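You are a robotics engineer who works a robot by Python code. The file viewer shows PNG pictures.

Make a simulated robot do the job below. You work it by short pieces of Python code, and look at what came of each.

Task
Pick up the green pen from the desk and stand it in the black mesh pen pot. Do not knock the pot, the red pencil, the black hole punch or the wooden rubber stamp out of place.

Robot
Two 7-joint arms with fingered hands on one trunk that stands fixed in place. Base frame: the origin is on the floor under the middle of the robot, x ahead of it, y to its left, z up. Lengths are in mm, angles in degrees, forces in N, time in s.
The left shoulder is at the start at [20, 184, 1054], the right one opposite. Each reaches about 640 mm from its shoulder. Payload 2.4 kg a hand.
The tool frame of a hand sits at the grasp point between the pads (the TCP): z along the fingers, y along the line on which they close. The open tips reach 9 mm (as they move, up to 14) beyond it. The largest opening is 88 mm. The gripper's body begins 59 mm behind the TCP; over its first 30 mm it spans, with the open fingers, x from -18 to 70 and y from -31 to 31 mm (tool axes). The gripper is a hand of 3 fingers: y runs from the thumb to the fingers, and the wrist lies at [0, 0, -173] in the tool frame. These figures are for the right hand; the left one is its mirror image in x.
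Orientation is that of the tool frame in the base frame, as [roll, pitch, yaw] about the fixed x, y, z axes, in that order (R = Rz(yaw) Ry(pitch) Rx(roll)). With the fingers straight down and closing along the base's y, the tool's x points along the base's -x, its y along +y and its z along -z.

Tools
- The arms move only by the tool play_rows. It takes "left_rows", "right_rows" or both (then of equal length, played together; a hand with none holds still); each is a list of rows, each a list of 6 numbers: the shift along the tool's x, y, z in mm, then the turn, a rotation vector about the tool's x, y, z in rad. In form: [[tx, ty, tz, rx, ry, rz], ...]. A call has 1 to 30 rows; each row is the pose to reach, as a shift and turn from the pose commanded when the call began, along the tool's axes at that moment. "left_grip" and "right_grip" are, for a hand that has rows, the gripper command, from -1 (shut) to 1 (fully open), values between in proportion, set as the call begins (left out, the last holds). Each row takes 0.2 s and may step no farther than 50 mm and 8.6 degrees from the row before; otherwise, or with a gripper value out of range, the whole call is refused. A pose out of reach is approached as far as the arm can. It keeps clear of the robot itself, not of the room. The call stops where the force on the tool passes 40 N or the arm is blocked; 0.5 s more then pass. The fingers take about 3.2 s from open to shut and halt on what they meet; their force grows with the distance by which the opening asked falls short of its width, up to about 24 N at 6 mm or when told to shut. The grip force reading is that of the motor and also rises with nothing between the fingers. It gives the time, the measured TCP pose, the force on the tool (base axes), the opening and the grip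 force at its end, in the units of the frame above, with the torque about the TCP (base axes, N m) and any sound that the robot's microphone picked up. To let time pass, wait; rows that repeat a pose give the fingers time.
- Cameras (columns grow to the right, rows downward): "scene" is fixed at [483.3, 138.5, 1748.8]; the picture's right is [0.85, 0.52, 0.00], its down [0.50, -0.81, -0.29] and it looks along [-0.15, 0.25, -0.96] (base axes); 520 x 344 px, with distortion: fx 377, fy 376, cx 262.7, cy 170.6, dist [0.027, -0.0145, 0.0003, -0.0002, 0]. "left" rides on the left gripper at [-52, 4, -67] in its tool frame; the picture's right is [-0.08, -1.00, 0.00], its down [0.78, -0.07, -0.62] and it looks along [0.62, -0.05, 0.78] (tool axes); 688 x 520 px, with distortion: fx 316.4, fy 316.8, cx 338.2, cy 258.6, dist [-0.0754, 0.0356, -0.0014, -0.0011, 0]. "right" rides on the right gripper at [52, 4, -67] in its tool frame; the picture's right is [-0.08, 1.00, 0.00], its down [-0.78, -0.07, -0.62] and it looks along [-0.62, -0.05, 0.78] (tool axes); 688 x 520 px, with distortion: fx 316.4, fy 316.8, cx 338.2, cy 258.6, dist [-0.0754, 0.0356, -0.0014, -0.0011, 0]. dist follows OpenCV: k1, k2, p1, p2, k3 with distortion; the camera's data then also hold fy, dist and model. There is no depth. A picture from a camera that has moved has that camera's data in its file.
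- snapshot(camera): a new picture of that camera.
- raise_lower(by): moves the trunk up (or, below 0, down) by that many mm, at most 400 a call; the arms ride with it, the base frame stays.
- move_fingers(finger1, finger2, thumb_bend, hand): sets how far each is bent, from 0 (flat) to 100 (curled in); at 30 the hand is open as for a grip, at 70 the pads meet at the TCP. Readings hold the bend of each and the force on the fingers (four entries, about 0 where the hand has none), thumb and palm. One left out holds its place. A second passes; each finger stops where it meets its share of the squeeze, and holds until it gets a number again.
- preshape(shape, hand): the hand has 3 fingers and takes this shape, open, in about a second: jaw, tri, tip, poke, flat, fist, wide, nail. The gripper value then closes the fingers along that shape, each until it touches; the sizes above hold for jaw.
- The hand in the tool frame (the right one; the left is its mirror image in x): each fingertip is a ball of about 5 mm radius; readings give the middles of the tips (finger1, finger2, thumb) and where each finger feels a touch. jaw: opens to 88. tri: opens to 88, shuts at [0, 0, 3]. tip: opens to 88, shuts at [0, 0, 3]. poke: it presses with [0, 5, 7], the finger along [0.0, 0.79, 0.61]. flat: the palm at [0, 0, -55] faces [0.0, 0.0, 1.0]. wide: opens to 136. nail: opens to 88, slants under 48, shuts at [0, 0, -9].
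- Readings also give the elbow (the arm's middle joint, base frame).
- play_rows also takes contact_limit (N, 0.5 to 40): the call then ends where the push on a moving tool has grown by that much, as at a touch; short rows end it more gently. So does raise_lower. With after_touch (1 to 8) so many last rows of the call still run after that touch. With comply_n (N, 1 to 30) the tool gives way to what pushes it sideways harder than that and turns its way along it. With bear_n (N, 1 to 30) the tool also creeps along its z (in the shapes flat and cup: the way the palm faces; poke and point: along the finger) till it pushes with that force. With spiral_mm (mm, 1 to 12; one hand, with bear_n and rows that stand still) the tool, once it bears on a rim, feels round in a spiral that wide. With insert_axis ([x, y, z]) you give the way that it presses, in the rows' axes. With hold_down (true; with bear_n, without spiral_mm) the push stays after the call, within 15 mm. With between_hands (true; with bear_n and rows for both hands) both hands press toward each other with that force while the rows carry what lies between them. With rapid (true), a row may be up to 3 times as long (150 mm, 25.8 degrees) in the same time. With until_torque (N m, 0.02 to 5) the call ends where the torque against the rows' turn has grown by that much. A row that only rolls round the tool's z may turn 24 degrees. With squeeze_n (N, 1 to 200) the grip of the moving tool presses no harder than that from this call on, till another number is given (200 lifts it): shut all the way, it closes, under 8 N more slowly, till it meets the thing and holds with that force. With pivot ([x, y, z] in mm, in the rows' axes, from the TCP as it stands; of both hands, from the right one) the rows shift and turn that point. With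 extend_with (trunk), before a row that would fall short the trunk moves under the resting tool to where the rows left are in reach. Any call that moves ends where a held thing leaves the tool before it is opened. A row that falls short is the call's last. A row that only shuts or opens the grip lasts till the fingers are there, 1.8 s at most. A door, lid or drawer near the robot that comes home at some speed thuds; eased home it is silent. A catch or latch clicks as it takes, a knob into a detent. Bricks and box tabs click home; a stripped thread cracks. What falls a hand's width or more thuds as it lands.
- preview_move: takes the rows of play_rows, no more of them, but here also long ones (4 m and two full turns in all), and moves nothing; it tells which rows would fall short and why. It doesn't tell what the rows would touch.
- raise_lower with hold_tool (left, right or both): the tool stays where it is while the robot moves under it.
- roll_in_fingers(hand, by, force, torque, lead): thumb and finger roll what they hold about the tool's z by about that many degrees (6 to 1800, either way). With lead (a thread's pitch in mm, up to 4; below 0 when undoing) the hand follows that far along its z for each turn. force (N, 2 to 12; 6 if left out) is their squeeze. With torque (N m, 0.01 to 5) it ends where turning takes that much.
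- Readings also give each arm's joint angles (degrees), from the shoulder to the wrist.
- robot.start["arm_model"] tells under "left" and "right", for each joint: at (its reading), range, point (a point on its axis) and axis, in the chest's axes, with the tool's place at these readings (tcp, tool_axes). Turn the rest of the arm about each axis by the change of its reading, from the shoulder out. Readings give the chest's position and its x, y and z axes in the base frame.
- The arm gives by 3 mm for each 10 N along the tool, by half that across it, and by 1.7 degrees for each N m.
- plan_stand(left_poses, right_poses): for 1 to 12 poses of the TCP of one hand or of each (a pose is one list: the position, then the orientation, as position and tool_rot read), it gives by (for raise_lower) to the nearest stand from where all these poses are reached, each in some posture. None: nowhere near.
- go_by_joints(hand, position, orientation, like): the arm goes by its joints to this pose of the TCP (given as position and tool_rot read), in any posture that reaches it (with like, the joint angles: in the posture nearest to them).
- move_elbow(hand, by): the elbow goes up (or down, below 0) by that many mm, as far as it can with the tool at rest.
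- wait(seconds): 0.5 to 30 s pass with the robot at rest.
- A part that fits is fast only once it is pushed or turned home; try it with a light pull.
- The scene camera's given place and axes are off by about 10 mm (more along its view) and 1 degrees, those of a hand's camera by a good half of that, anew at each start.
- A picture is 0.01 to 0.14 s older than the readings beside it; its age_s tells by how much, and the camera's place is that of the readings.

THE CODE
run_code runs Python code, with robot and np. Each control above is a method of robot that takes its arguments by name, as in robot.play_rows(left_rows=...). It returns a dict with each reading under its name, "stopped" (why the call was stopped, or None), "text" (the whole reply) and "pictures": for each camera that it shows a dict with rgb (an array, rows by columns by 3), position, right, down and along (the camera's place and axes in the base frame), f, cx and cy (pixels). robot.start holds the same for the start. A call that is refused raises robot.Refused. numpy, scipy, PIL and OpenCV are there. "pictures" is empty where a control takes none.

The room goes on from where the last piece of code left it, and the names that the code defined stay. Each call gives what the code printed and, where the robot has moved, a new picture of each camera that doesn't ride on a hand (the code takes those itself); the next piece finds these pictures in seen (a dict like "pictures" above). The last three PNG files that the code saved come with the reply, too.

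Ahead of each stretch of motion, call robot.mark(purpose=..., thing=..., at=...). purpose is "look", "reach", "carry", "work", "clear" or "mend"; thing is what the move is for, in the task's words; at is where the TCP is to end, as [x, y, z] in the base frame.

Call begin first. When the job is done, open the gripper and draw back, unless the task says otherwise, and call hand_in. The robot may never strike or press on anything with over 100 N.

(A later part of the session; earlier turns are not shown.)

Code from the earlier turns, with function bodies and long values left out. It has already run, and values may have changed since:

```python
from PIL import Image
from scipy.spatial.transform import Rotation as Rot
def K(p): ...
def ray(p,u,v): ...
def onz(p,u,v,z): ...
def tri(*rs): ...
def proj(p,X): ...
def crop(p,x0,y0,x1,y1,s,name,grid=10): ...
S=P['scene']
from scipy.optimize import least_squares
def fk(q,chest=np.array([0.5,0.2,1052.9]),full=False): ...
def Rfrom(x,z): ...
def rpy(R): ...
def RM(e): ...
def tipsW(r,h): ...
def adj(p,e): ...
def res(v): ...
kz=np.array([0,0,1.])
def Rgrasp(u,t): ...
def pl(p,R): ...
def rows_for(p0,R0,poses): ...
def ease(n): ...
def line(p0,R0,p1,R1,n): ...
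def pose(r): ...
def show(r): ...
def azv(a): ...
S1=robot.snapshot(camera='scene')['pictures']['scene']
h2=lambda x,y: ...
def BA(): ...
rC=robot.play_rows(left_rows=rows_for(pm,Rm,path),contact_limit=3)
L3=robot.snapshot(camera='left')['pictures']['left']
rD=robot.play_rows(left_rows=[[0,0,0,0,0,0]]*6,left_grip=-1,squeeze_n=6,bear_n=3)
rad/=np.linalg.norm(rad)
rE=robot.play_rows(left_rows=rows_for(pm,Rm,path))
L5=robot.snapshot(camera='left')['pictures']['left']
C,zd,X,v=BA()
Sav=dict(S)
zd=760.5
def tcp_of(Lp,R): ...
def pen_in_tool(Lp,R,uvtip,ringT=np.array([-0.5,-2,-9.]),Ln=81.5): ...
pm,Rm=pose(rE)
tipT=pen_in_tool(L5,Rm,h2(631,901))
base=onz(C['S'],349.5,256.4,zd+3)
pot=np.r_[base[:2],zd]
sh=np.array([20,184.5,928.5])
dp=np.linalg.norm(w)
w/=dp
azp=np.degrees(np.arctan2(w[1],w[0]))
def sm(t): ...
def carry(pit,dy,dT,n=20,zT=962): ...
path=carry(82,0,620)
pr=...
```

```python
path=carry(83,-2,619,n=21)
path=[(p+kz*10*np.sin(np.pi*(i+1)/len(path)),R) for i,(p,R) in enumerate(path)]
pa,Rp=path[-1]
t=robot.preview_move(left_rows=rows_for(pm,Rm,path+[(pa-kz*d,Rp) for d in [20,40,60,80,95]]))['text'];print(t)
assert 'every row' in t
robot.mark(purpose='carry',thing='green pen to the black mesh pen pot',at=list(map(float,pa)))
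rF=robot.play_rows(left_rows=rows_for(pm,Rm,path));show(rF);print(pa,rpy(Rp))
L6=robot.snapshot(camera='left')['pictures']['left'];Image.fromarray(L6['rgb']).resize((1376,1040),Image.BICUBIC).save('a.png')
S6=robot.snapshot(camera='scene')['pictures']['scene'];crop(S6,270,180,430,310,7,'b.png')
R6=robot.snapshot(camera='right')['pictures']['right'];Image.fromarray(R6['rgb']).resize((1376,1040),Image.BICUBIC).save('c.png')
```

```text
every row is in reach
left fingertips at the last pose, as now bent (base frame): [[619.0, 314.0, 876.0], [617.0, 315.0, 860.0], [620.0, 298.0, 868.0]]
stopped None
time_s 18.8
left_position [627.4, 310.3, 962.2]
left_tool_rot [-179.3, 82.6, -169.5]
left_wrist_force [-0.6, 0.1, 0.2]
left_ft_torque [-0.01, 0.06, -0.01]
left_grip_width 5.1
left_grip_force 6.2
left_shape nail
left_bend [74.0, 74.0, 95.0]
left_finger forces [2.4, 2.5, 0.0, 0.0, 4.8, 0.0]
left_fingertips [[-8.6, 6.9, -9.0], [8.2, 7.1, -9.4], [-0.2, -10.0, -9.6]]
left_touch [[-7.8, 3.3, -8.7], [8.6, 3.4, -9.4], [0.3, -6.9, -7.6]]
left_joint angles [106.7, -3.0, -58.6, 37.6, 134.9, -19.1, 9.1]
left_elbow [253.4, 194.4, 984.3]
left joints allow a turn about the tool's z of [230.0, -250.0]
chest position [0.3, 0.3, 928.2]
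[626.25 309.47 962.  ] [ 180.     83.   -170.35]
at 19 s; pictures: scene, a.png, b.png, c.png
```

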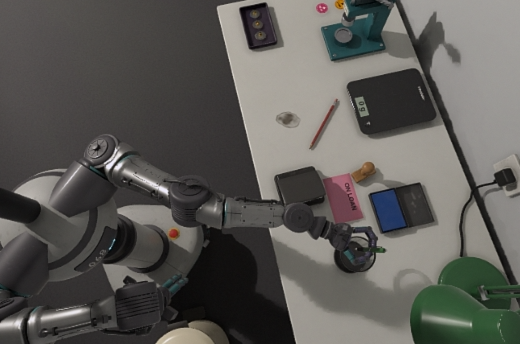

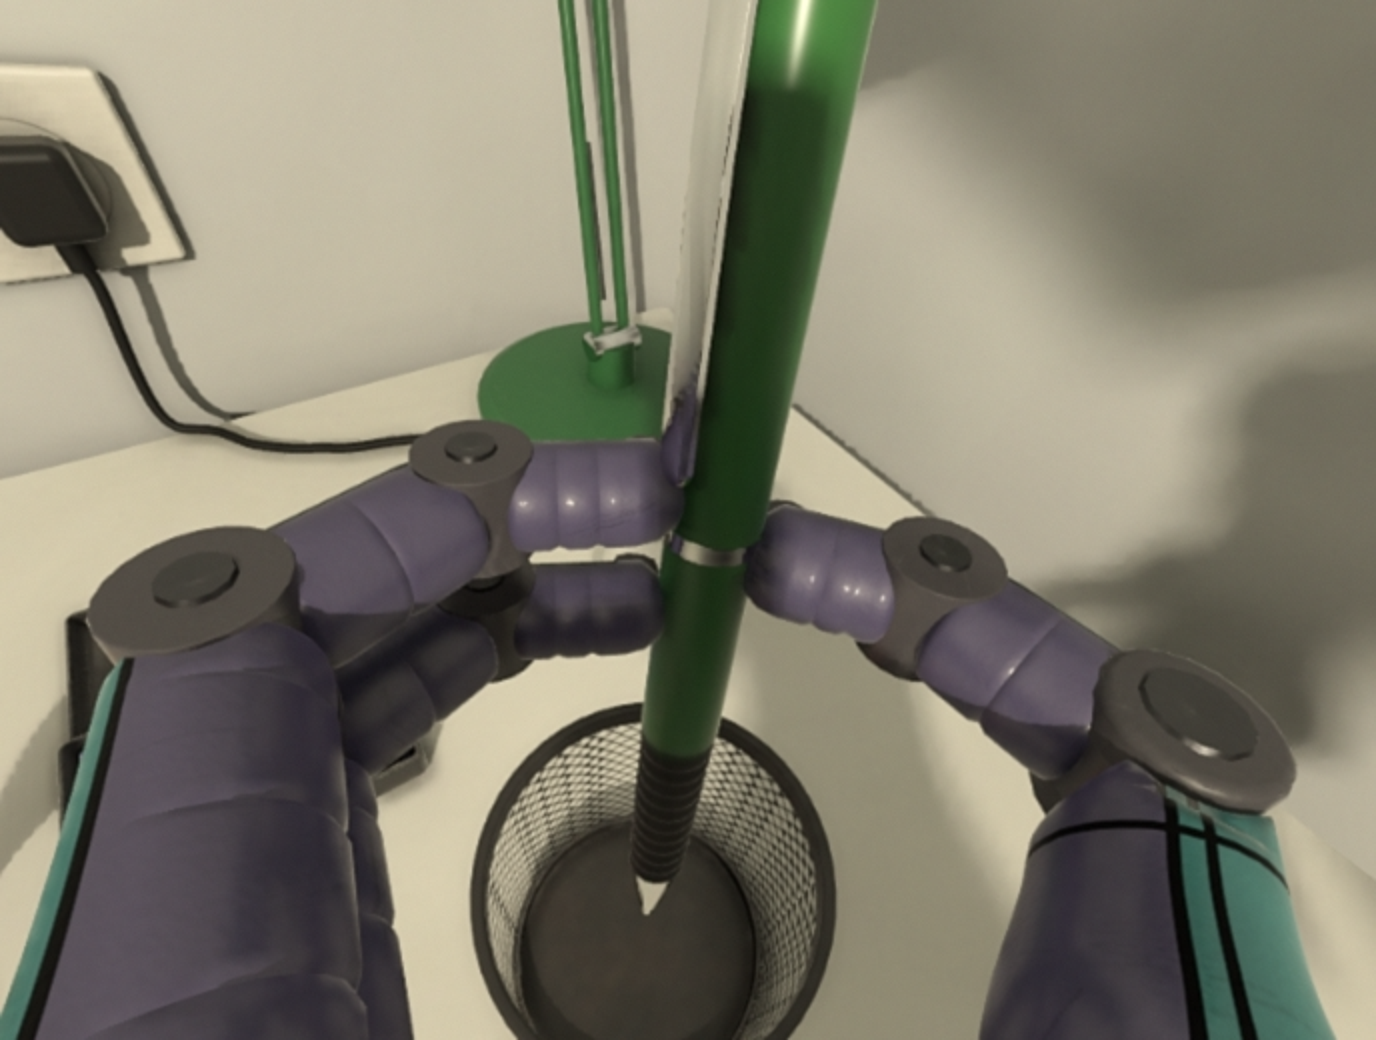

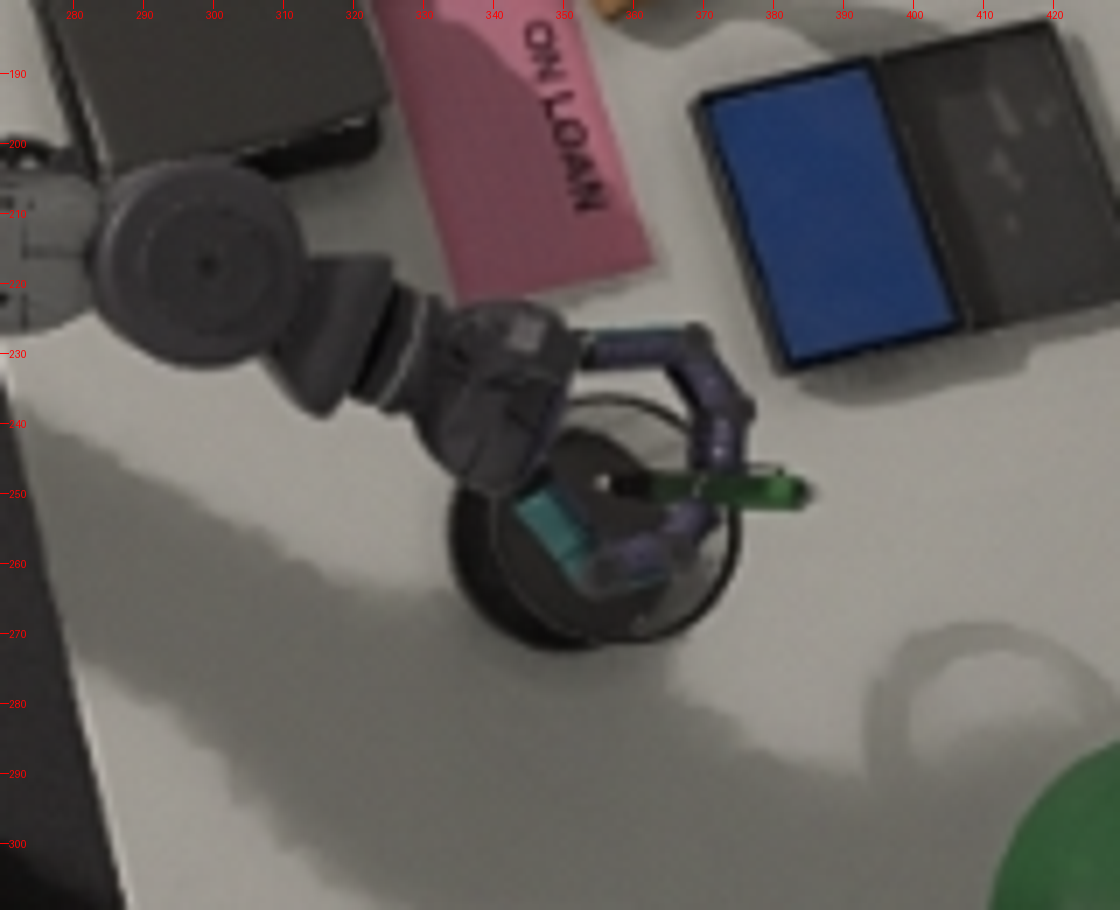

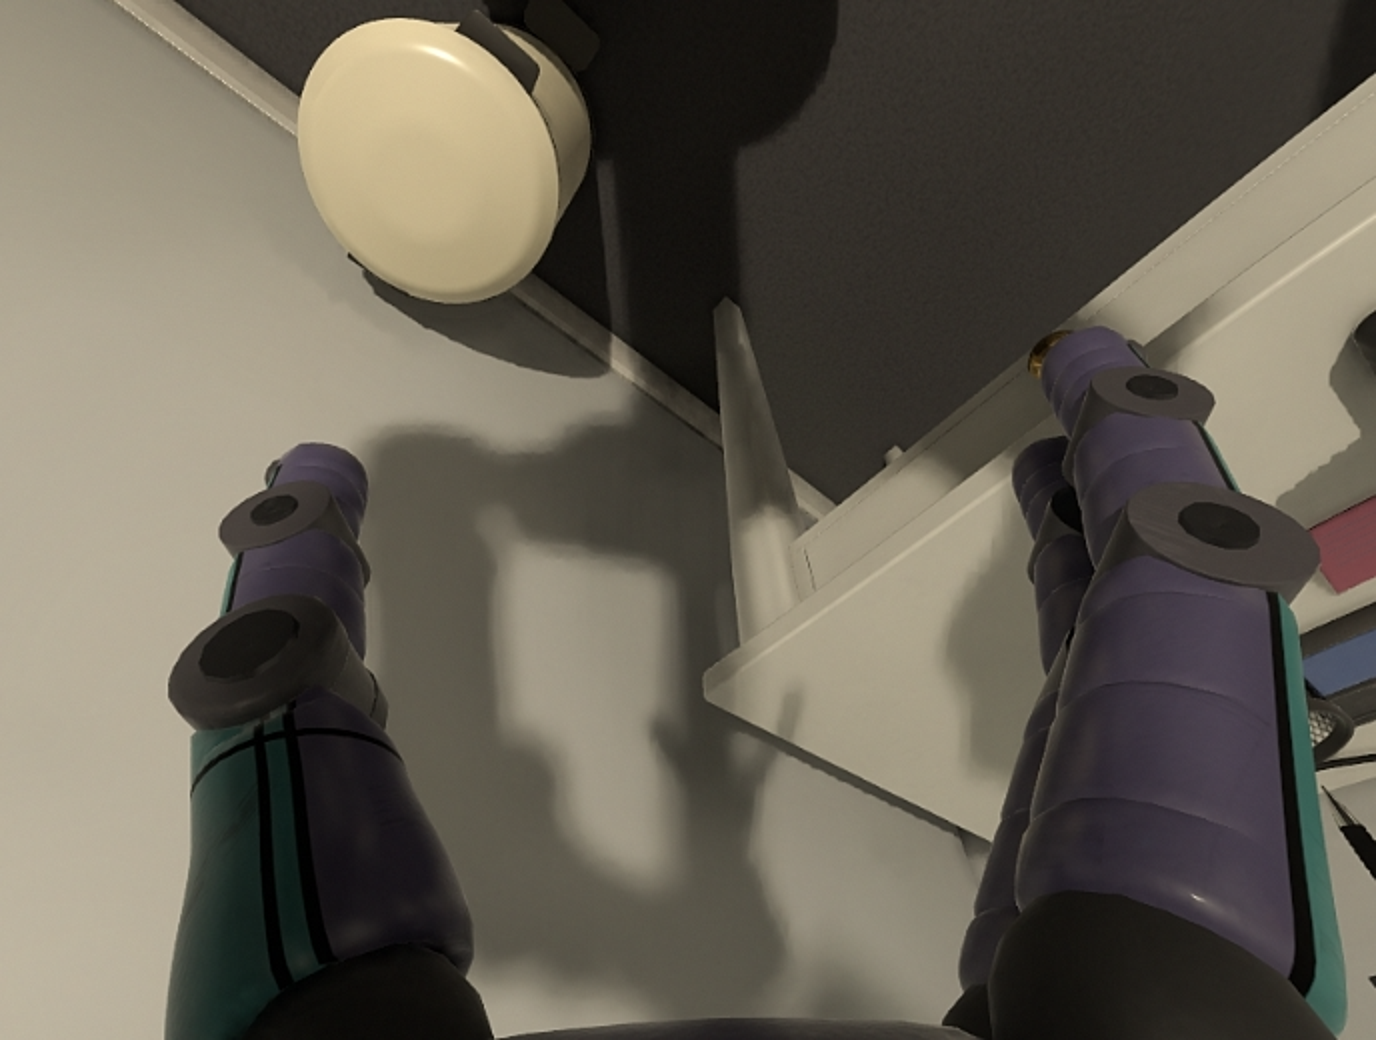

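```python
pm,Rm=pose(rF)
c6=adj(L6,v[6:12])
rimL=[(640,711),(580,729),(530,767),(495,822),(478,900),(488,970),(520,1030),(730,730),(775,768),(810,825),(828,900),(815,975),(780,1032)]
baseL=[(625,826),(570,850),(535,890),(521,945),(530,1000),(700,836),(735,872),(757,940),(748,1000)]
rimS=[(356,236.6),(347,239.3),(340,252.5),(344,264.5),(359,270.9),(369,267.2),(374.4,255),(369.5,242.5)]
def rs(x):
    r=[np.linalg.norm(onz(c6,*h2(*a),x[2])[:2]-x[:2])-x[3] for a in rimL]
    r+=[np.linalg.norm(onz(C['S'],*a,x[2])[:2]-x[4:6])-x[3] for a in rimS]
    r+=[np.linalg.norm(onz(c6,*h2(*a),zd+6)[:2]-x[6:8])-x[8] for a in baseL]
    return r
o=least_squares(rs,[618,308,850,40,618,308,618,308,38]);print(o.x,o.fun)
tipT=pen_in_tool(L6,Rm,h2(647,914));print(tipT,tcp_of(L6,Rm),tcp_of(L6,Rm)+Rm@tipT)
cR=adj(R6,v[12:18])
print(proj(cR,tcp_of(L6,Rm)+Rm@tipT)*2)
th=np.linspace(0,2*np.pi,13)
for z in [850,860]:print(z,(proj(cR,np.c_[o.x[0]+40*np.cos(th),o.x[1]+40*np.sin(th),th*0+z])*2).T)
crop(R6,628,320,688,450,8,'a.png')
```

```text
[615.85 304.12 854.33  39.43 617.05 306.91 616.24 303.92  38.89] [ 0.33 -0.01 -0.08 -0.18 -0.05  0.07  0.01  0.31 -0.37 -0.52  0.31  0.29
 -0.15 -0.26 -0.37 -0.01  0.82 -0.67 -0.15  0.21  0.47 -1.4  -0.37  1.04
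  0.61 -0.66  0.67  0.43  0.17 -0.48]
[ 80.62  -0.41 -16.74] [627.37 309.44 961.61] [600.87 304.32 883.82]
[[1306.15  781.42]]
850 [[1209.63 1248.24 1287.21 1316.84 1327.5  1313.84 1279.11 1234.67 1194.55
  1169.62 1164.86 1179.65 1209.63]
 [ 773.57  767.12  752.77  733.29  713.27  698.68  694.73  703.07  720.61
   741.42  759.57  770.96  773.57]]
860 [[1220.99 1260.86 1301.43 1332.61 1344.2  1330.36 1294.41 1248.28 1206.57
  1180.55 1175.32 1190.26 1220.99]
 [ 789.52  783.25  769.19  749.98  730.1   715.48  711.42  719.6   736.98
   757.61  775.59  786.87  789.52]]
at 19 s; pictures: a.png
```

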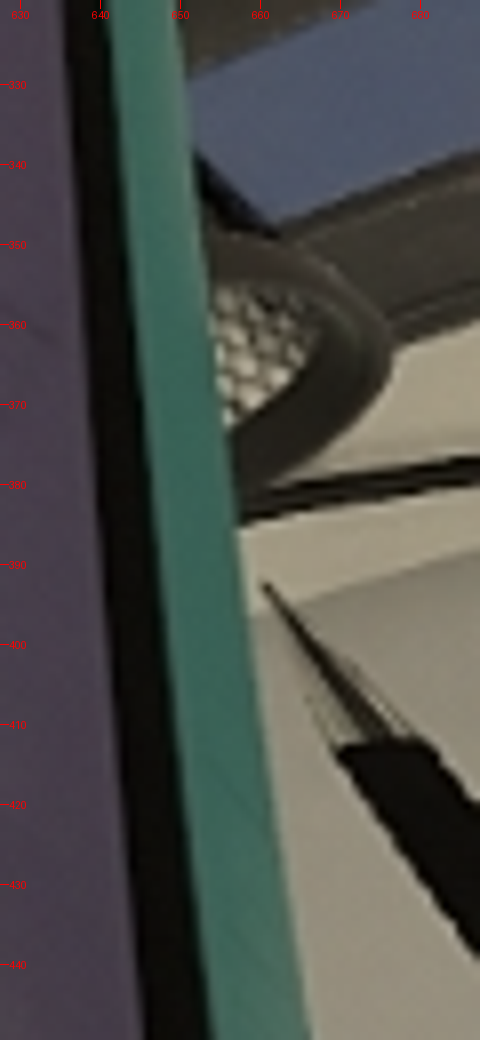

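```python
pin=np.array([627.5,307.5,875.5])
path=line(pm,Rm,pin,Rm,10)
t=robot.preview_move(left_rows=rows_for(pm,Rm,path))['text'];print(t)
assert 'every row' in t
robot.mark(purpose='carry',thing='green pen into the black mesh pen pot',at=list(map(float,pin)))
rG=robot.play_rows(left_rows=rows_for(pm,Rm,path),contact_limit=3);show(rG)
L7=robot.snapshot(camera='left')['pictures']['left'];Image.fromarray(L7['rgb']).resize((1376,1040),Image.BICUBIC).save('a.png')
S7=robot.snapshot(camera='scene')['pictures']['scene'];crop(S7,270,180,430,310,7,'b.png')
R7=robot.snapshot(camera='right')['pictures']['right'];crop(R7,608,290,688,450,6,'c.png')
```

```text
left hand would fall short: row 8, 9, 10 (row 8: joint 5 at its end (1 is at the shoulder); short by 6.0 mm and 0.0 degrees; another posture of the arm reaches the last pose; with extend_with the robot looks for a place from which the rows are in reach)
left fingertips at the last pose, as now bent (base frame): [[620.0, 312.0, 884.0], [618.0, 312.0, 868.0], [622.0, 295.0, 876.0]]
Traceback (most recent call last):
  File "code20", line 5, in <module>
    assert 'every row' in t
           ^^^^^^^^^^^^^^^^
AssertionError
at 19 s; pictures: scene
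```

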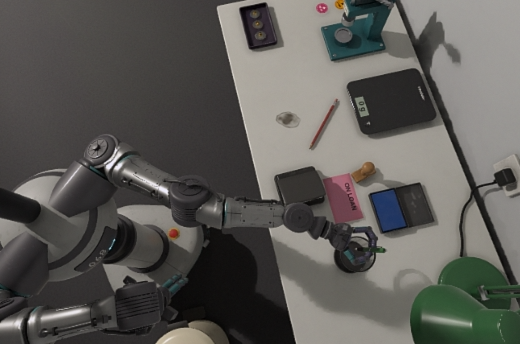

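```python
robot.mark(purpose='carry',thing='green pen into the black mesh pen pot',at=[627.,310.,876.])
rG=robot.raise_lower(by=-86,contact_limit=4);show(rG)
L7=robot.snapshot(camera='left')['pictures']['left'];Image.fromarray(L7['rgb']).resize((1376,1040),Image.BICUBIC).save('a.png')
S7=robot.snapshot(camera='scene')['pictures']['scene'];crop(S7,270,180,430,310,7,'b.png')
R7=robot.snapshot(camera='right')['pictures']['right'];crop(R7,488,290,688,520,5,'c.png')
```

```text
stopped None
time_s 25.0
left_position [628.1, 309.4, 874.8]
left_tool_rot [-179.0, 82.6, -169.4]
left_wrist_force [0.5, 0.2, -0.2]
left_ft_torque [0.02, 0.02, 0.03]
left_grip_width 5.2
left_grip_force 6.1
left_shape nail
left_bend [74.0, 74.0, 95.0]
left_finger forces [2.2, 2.4, 0.0, 0.1, 4.7, 0.0]
left_fingertips [[-7.4, 7.1, -7.4], [8.2, 7.1, -9.4], [0.4, -10.0, -9.0]]
left_touch [[-8.3, 3.3, -8.1], [7.6, 3.3, -8.8], [-0.1, -7.0, -7.3]]
left_joint angles [106.0, -3.4, -60.3, 37.7, 136.3, -19.5, 9.6]
left_elbow [254.1, 189.7, 898.2]
chest position [1.0, 0.4, 844.0]
at 25 s; pictures: scene, a.png, b.png, c.png
```

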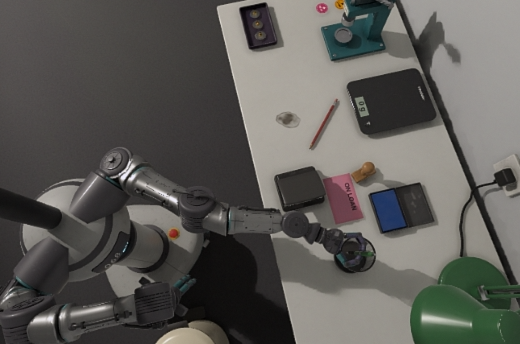

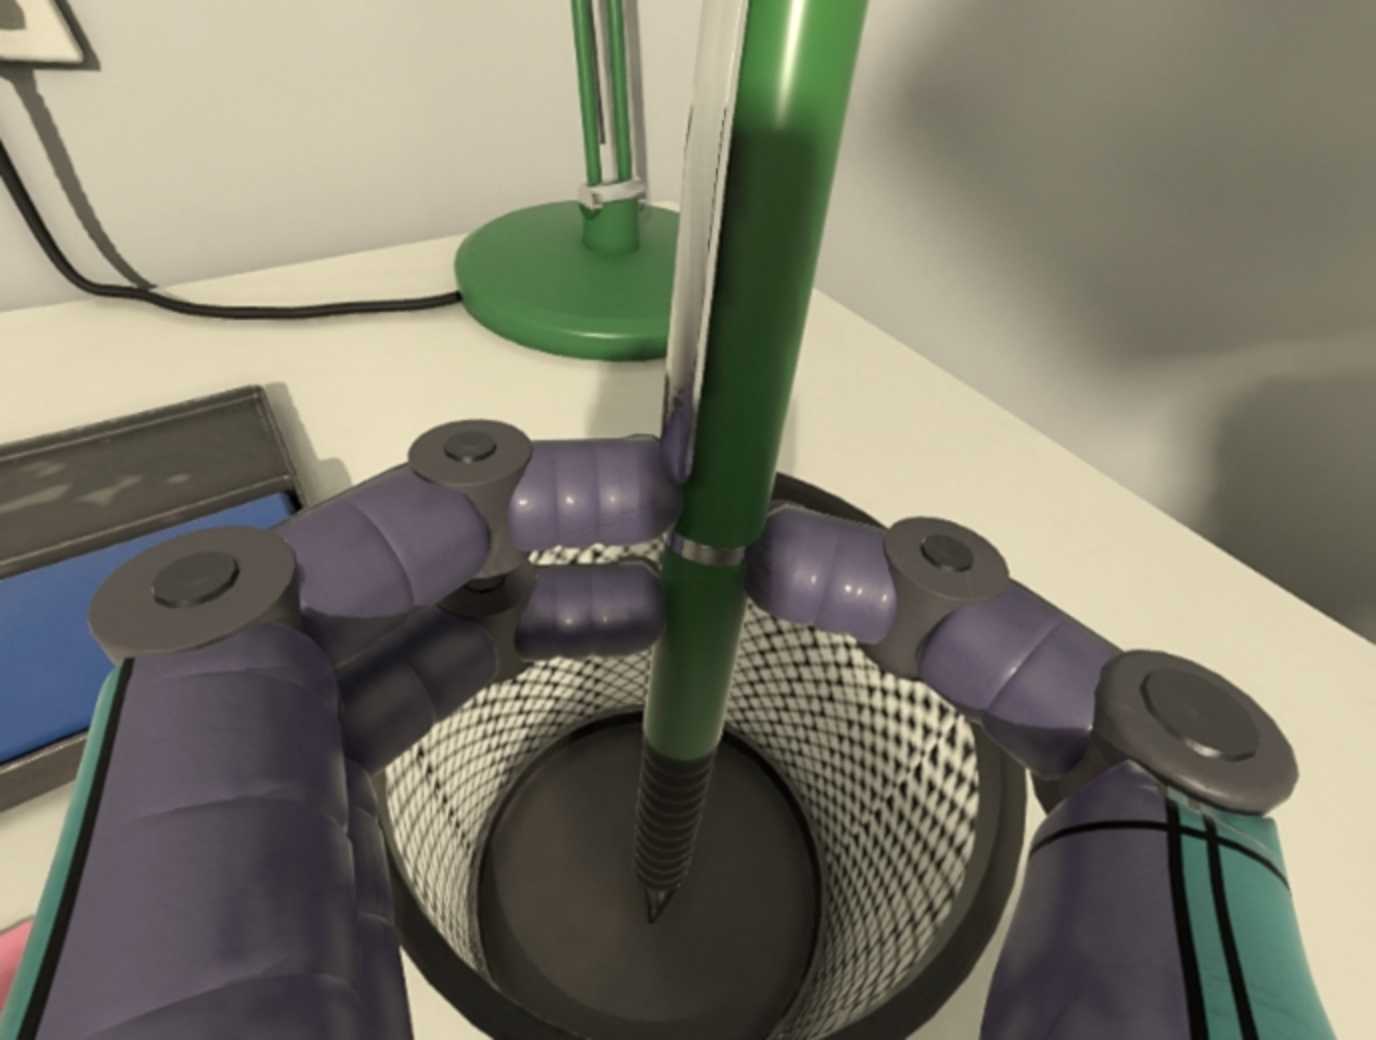

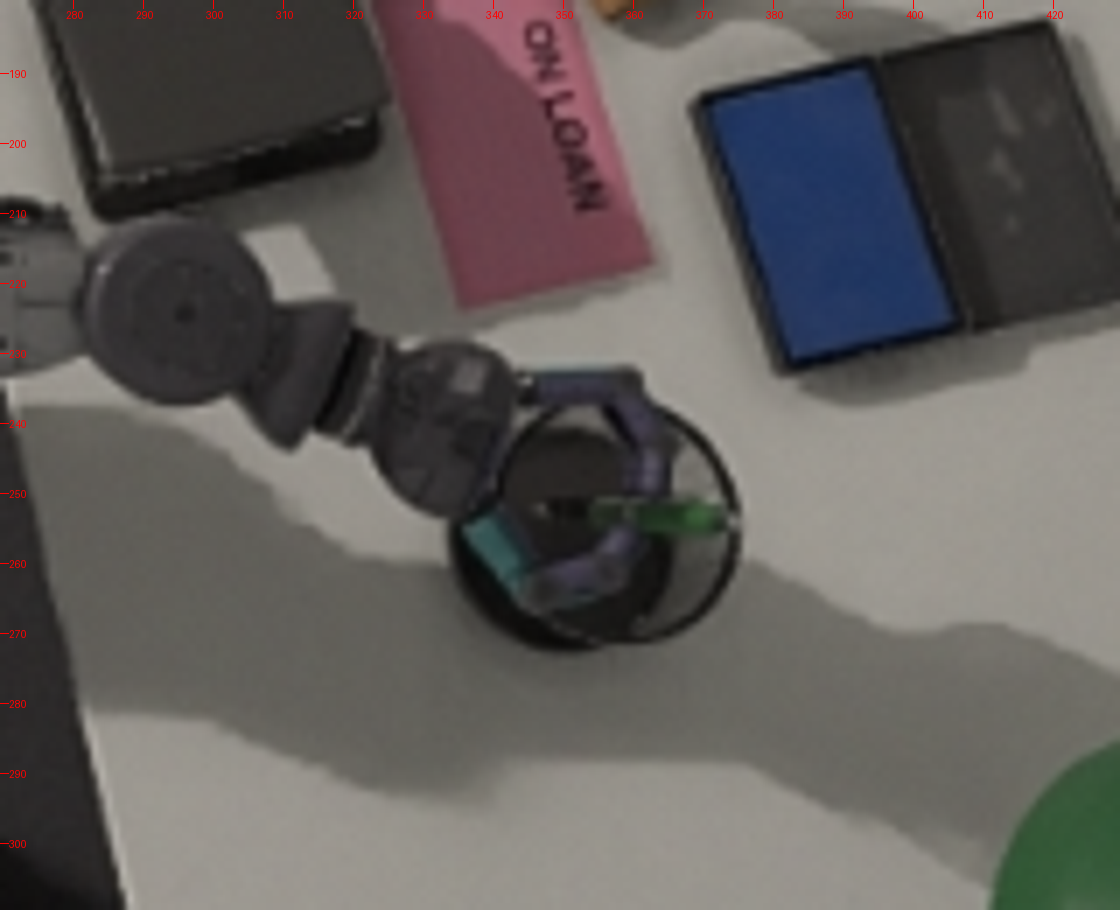

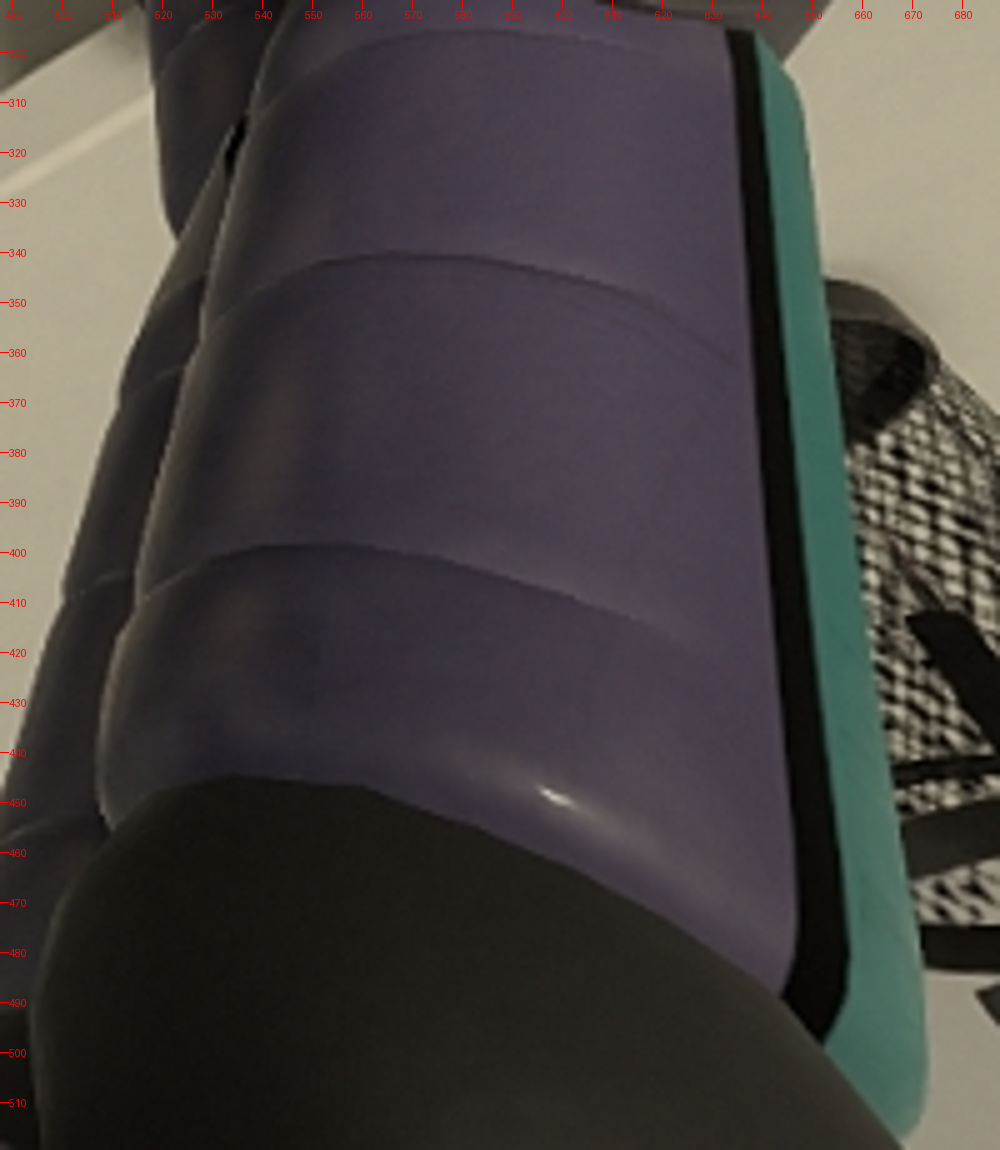

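```python
robot.mark(purpose='clear',thing='green pen',at=[628.,309.,875.])
rH=robot.play_rows(left_rows=[[0,0,0,0,0,0]],left_grip=-0.25);show(rH);print(rH['text'][-300:])
L8=robot.snapshot(camera='left')['pictures']['left'];Image.fromarray(L8['rgb']).resize((1376,1040),Image.BICUBIC).save('a.png')
S8=robot.snapshot(camera='scene')['pictures']['scene'];crop(S8,270,180,430,310,7,'b.png')
```

```text
stopped None
time_s 26.7
left_position [628.2, 309.5, 874.3]
left_tool_rot [-179.1, 82.5, -169.5]
left_wrist_force [0.4, -0.2, 0.9]
left_mean force [-0.09, 0.03, -0.1]
left_ft_torque [0.0, -0.03, -0.01]
left_grip_width 32.2
left_grip_force 0.0
left_shape nail
left_bend [59.0, 59.0, 42.0]
left_finger forces [0.1, 0.0, 0.0, 0.0, 0.1, 0.0]
left_fingertips [[-8.3, 22.0, -8.4], [8.3, 21.0, -8.5], [-0.2, -23.3, -9.4]]
left_joint angles [105.9, -3.3, -60.2, 37.5, 136.2, -19.4, 9.6]
left_elbow [256.2, 192.6, 900.0]
left joints allow a turn about the tool's z of [230.0, -250.0]
chest position [1.0, 0.4, 844.0]
.9, -6.0, 46.8, 63.5, -19.2, -89.5, -46.0]
right_elbow: [161.4, -139.1, 1037.2]
left joints allow a turn about the tool's z of: [230.0, -250.0]
trunk travel left (down, up): [-56.0, 774.0]
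chest position: [1.0, 0.4, 844.0]
chest axes: [[1.0, 0.0, -0.0003], [0.0, 1.0, -0.0001], [0.0003, 0.0001, 1.0]]
at 27 s; pictures: scene, a.png, b.png
```

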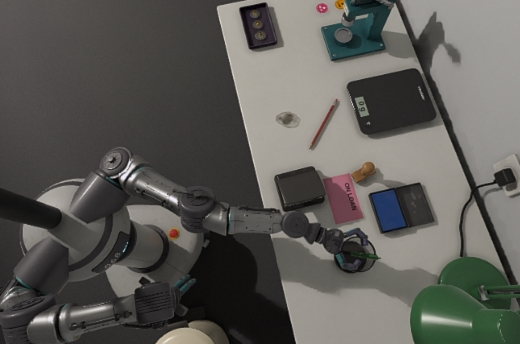

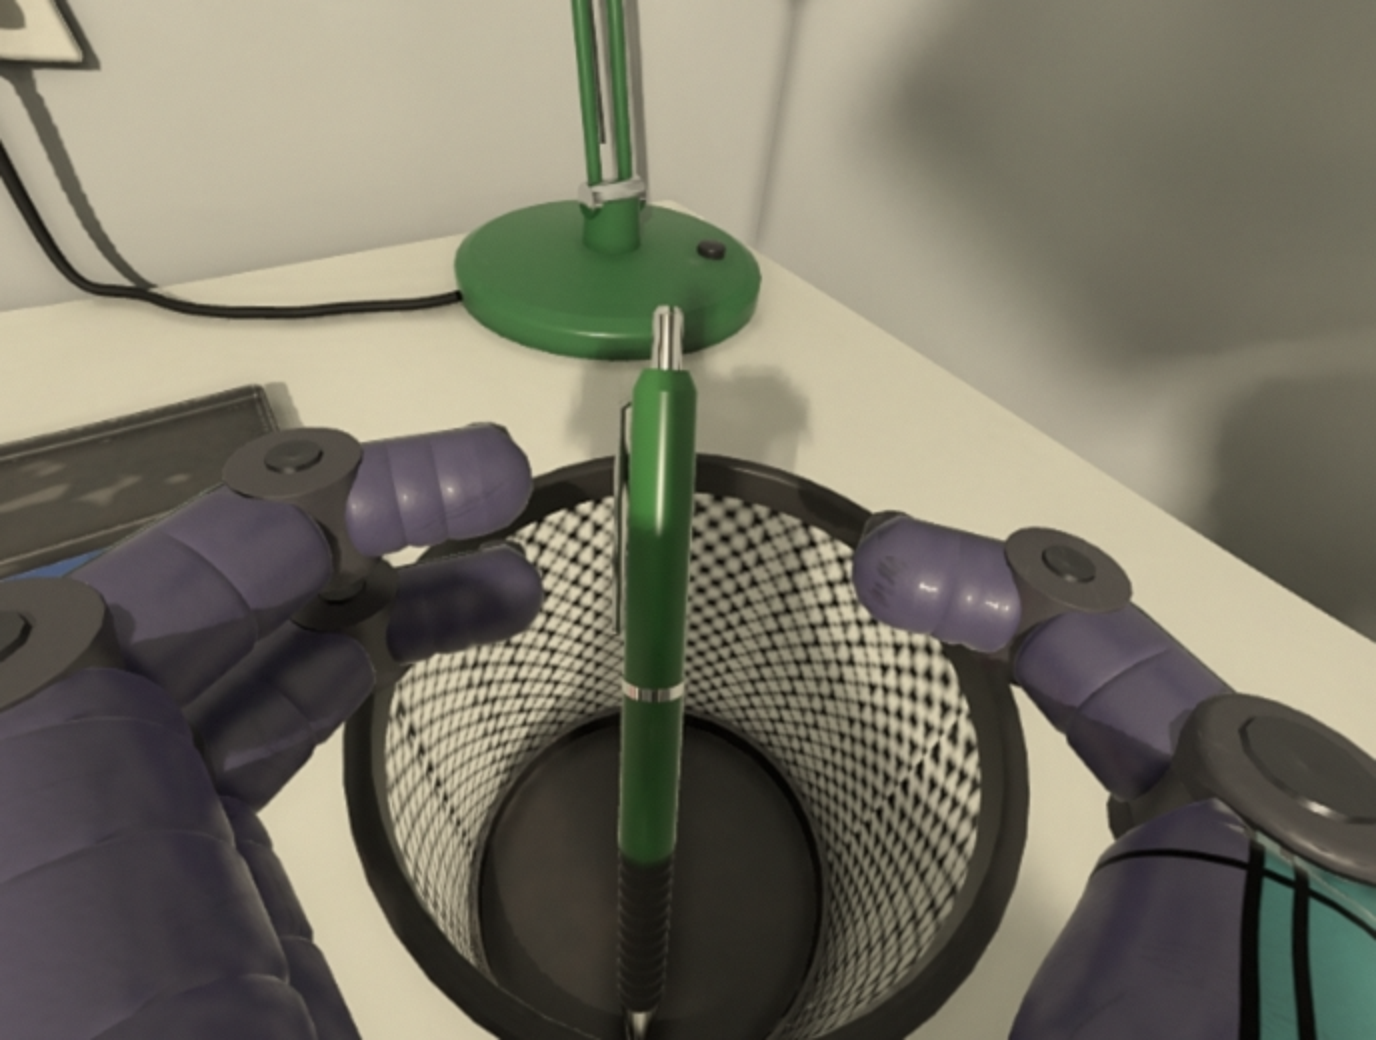

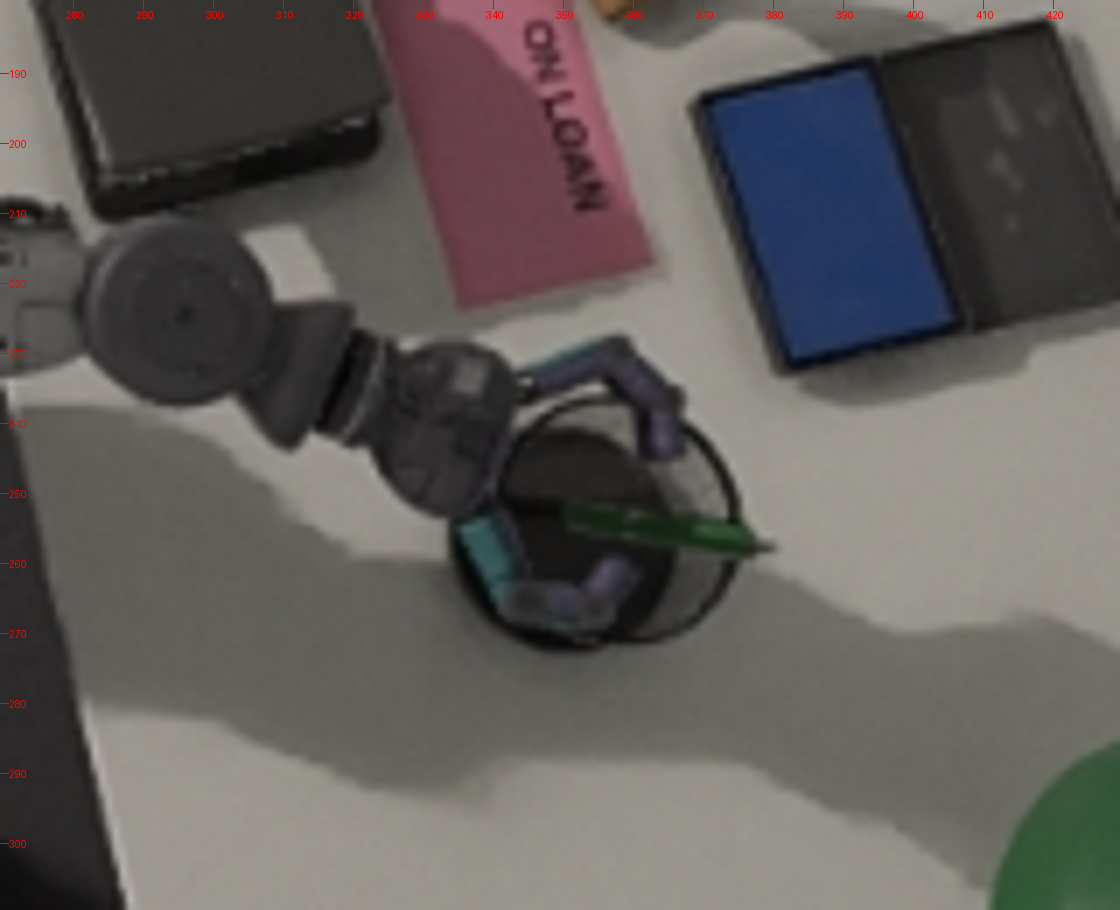

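```python
pm,Rm=pose(rH)
po=pm-w*85+kz*110
Ro=Rgrasp(azv(azp-2),76)
path=line(pm,Rm,po,Ro,8)
t=robot.preview_move(left_rows=rows_for(pm,Rm,path))['text'];print(t)
assert 'every row' in t
robot.mark(purpose='clear',thing='green pen in the black mesh pen pot',at=list(map(float,po)))
rI=robot.play_rows(left_rows=rows_for(pm,Rm,path),left_grip=1);show(rI)
L9=robot.snapshot(camera='left')['pictures']['left'];Image.fromarray(L9['rgb']).resize((1376,1040),Image.BICUBIC).save('a.png')
S9=robot.snapshot(camera='scene')['pictures']['scene']
Image.fromarray(np.concatenate([S['rgb'][:300,220:460],S9['rgb'][:300,220:460]],1)).resize((1440,900),Image.BICUBIC).save('b.png')
```

```text
every row is in reach
left fingertips at the last pose, as now bent (base frame): [[535.0, 313.0, 995.0], [531.0, 311.0, 979.0], [540.0, 268.0, 987.0]]
stopped None
time_s 28.7
left_position [544.0, 293.7, 985.3]
left_tool_rot [-179.7, 76.4, -170.2]
left_wrist_force [0.6, 0.1, -1.1]
left_ft_torque [0.03, 0.02, 0.03]
left_grip_width 87.3
left_grip_force 0.0
left_shape nail
left_bend [30.0, 30.0, 30.0]
left_finger forces [0.0, 0.1, 0.0, 0.1, 0.0, 0.0]
left_fingertips [[-7.4, 48.6, 2.9], [7.9, 49.0, 2.9], [0.0, -50.1, 2.9]]
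left_joint angles [132.3, -17.7, -61.4, 68.1, 108.5, -36.5, 27.5]
left_elbow [202.1, 133.5, 989.5]
left joints allow a turn about the tool's z of [230.0, -150.0]
chest position [1.3, 0.2, 840.8]
at 29 s; pictures: scene, a.png, b.png
```

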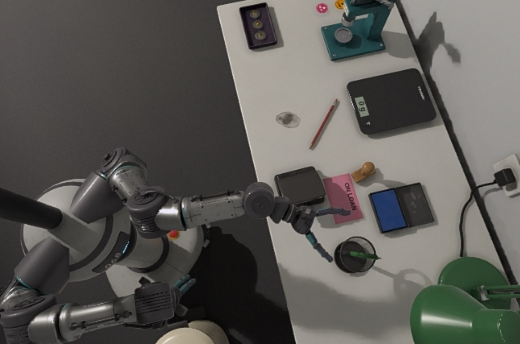

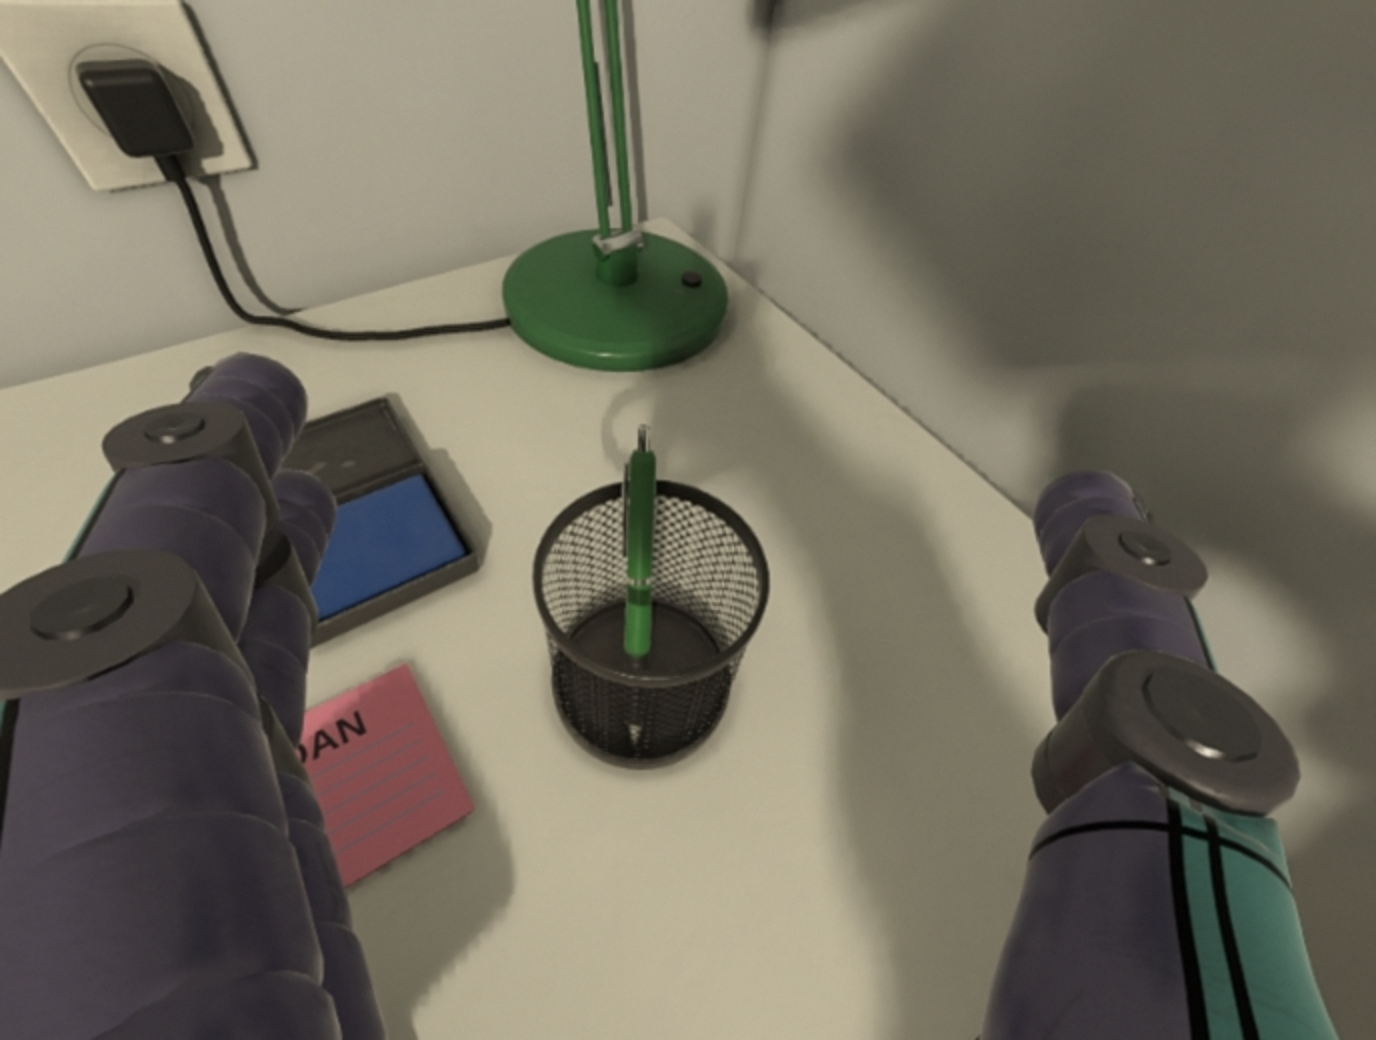

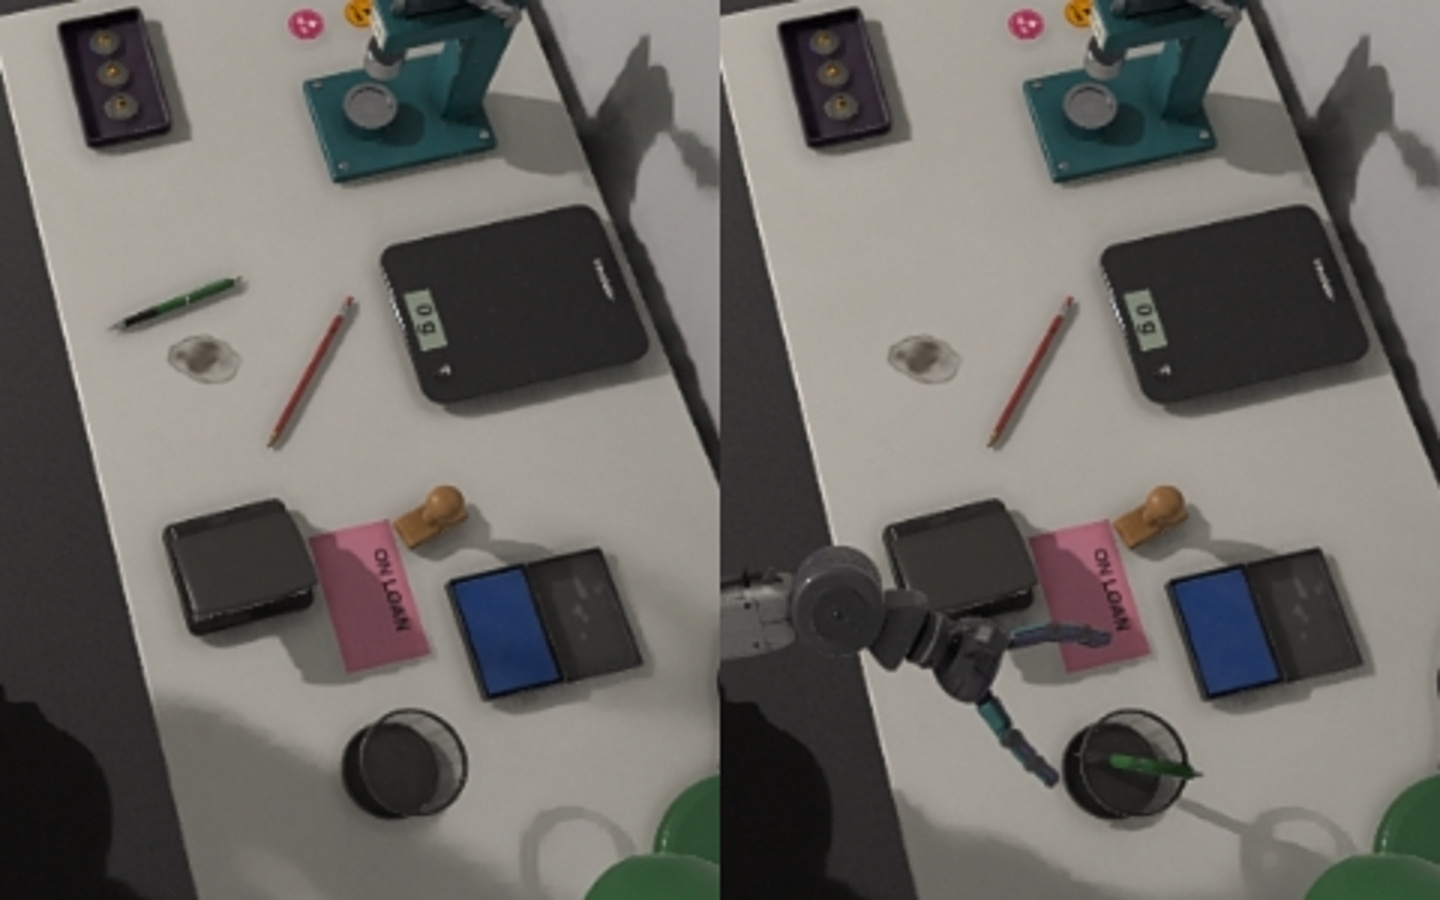

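Request:
hand_in()

```text
Handed in.
```

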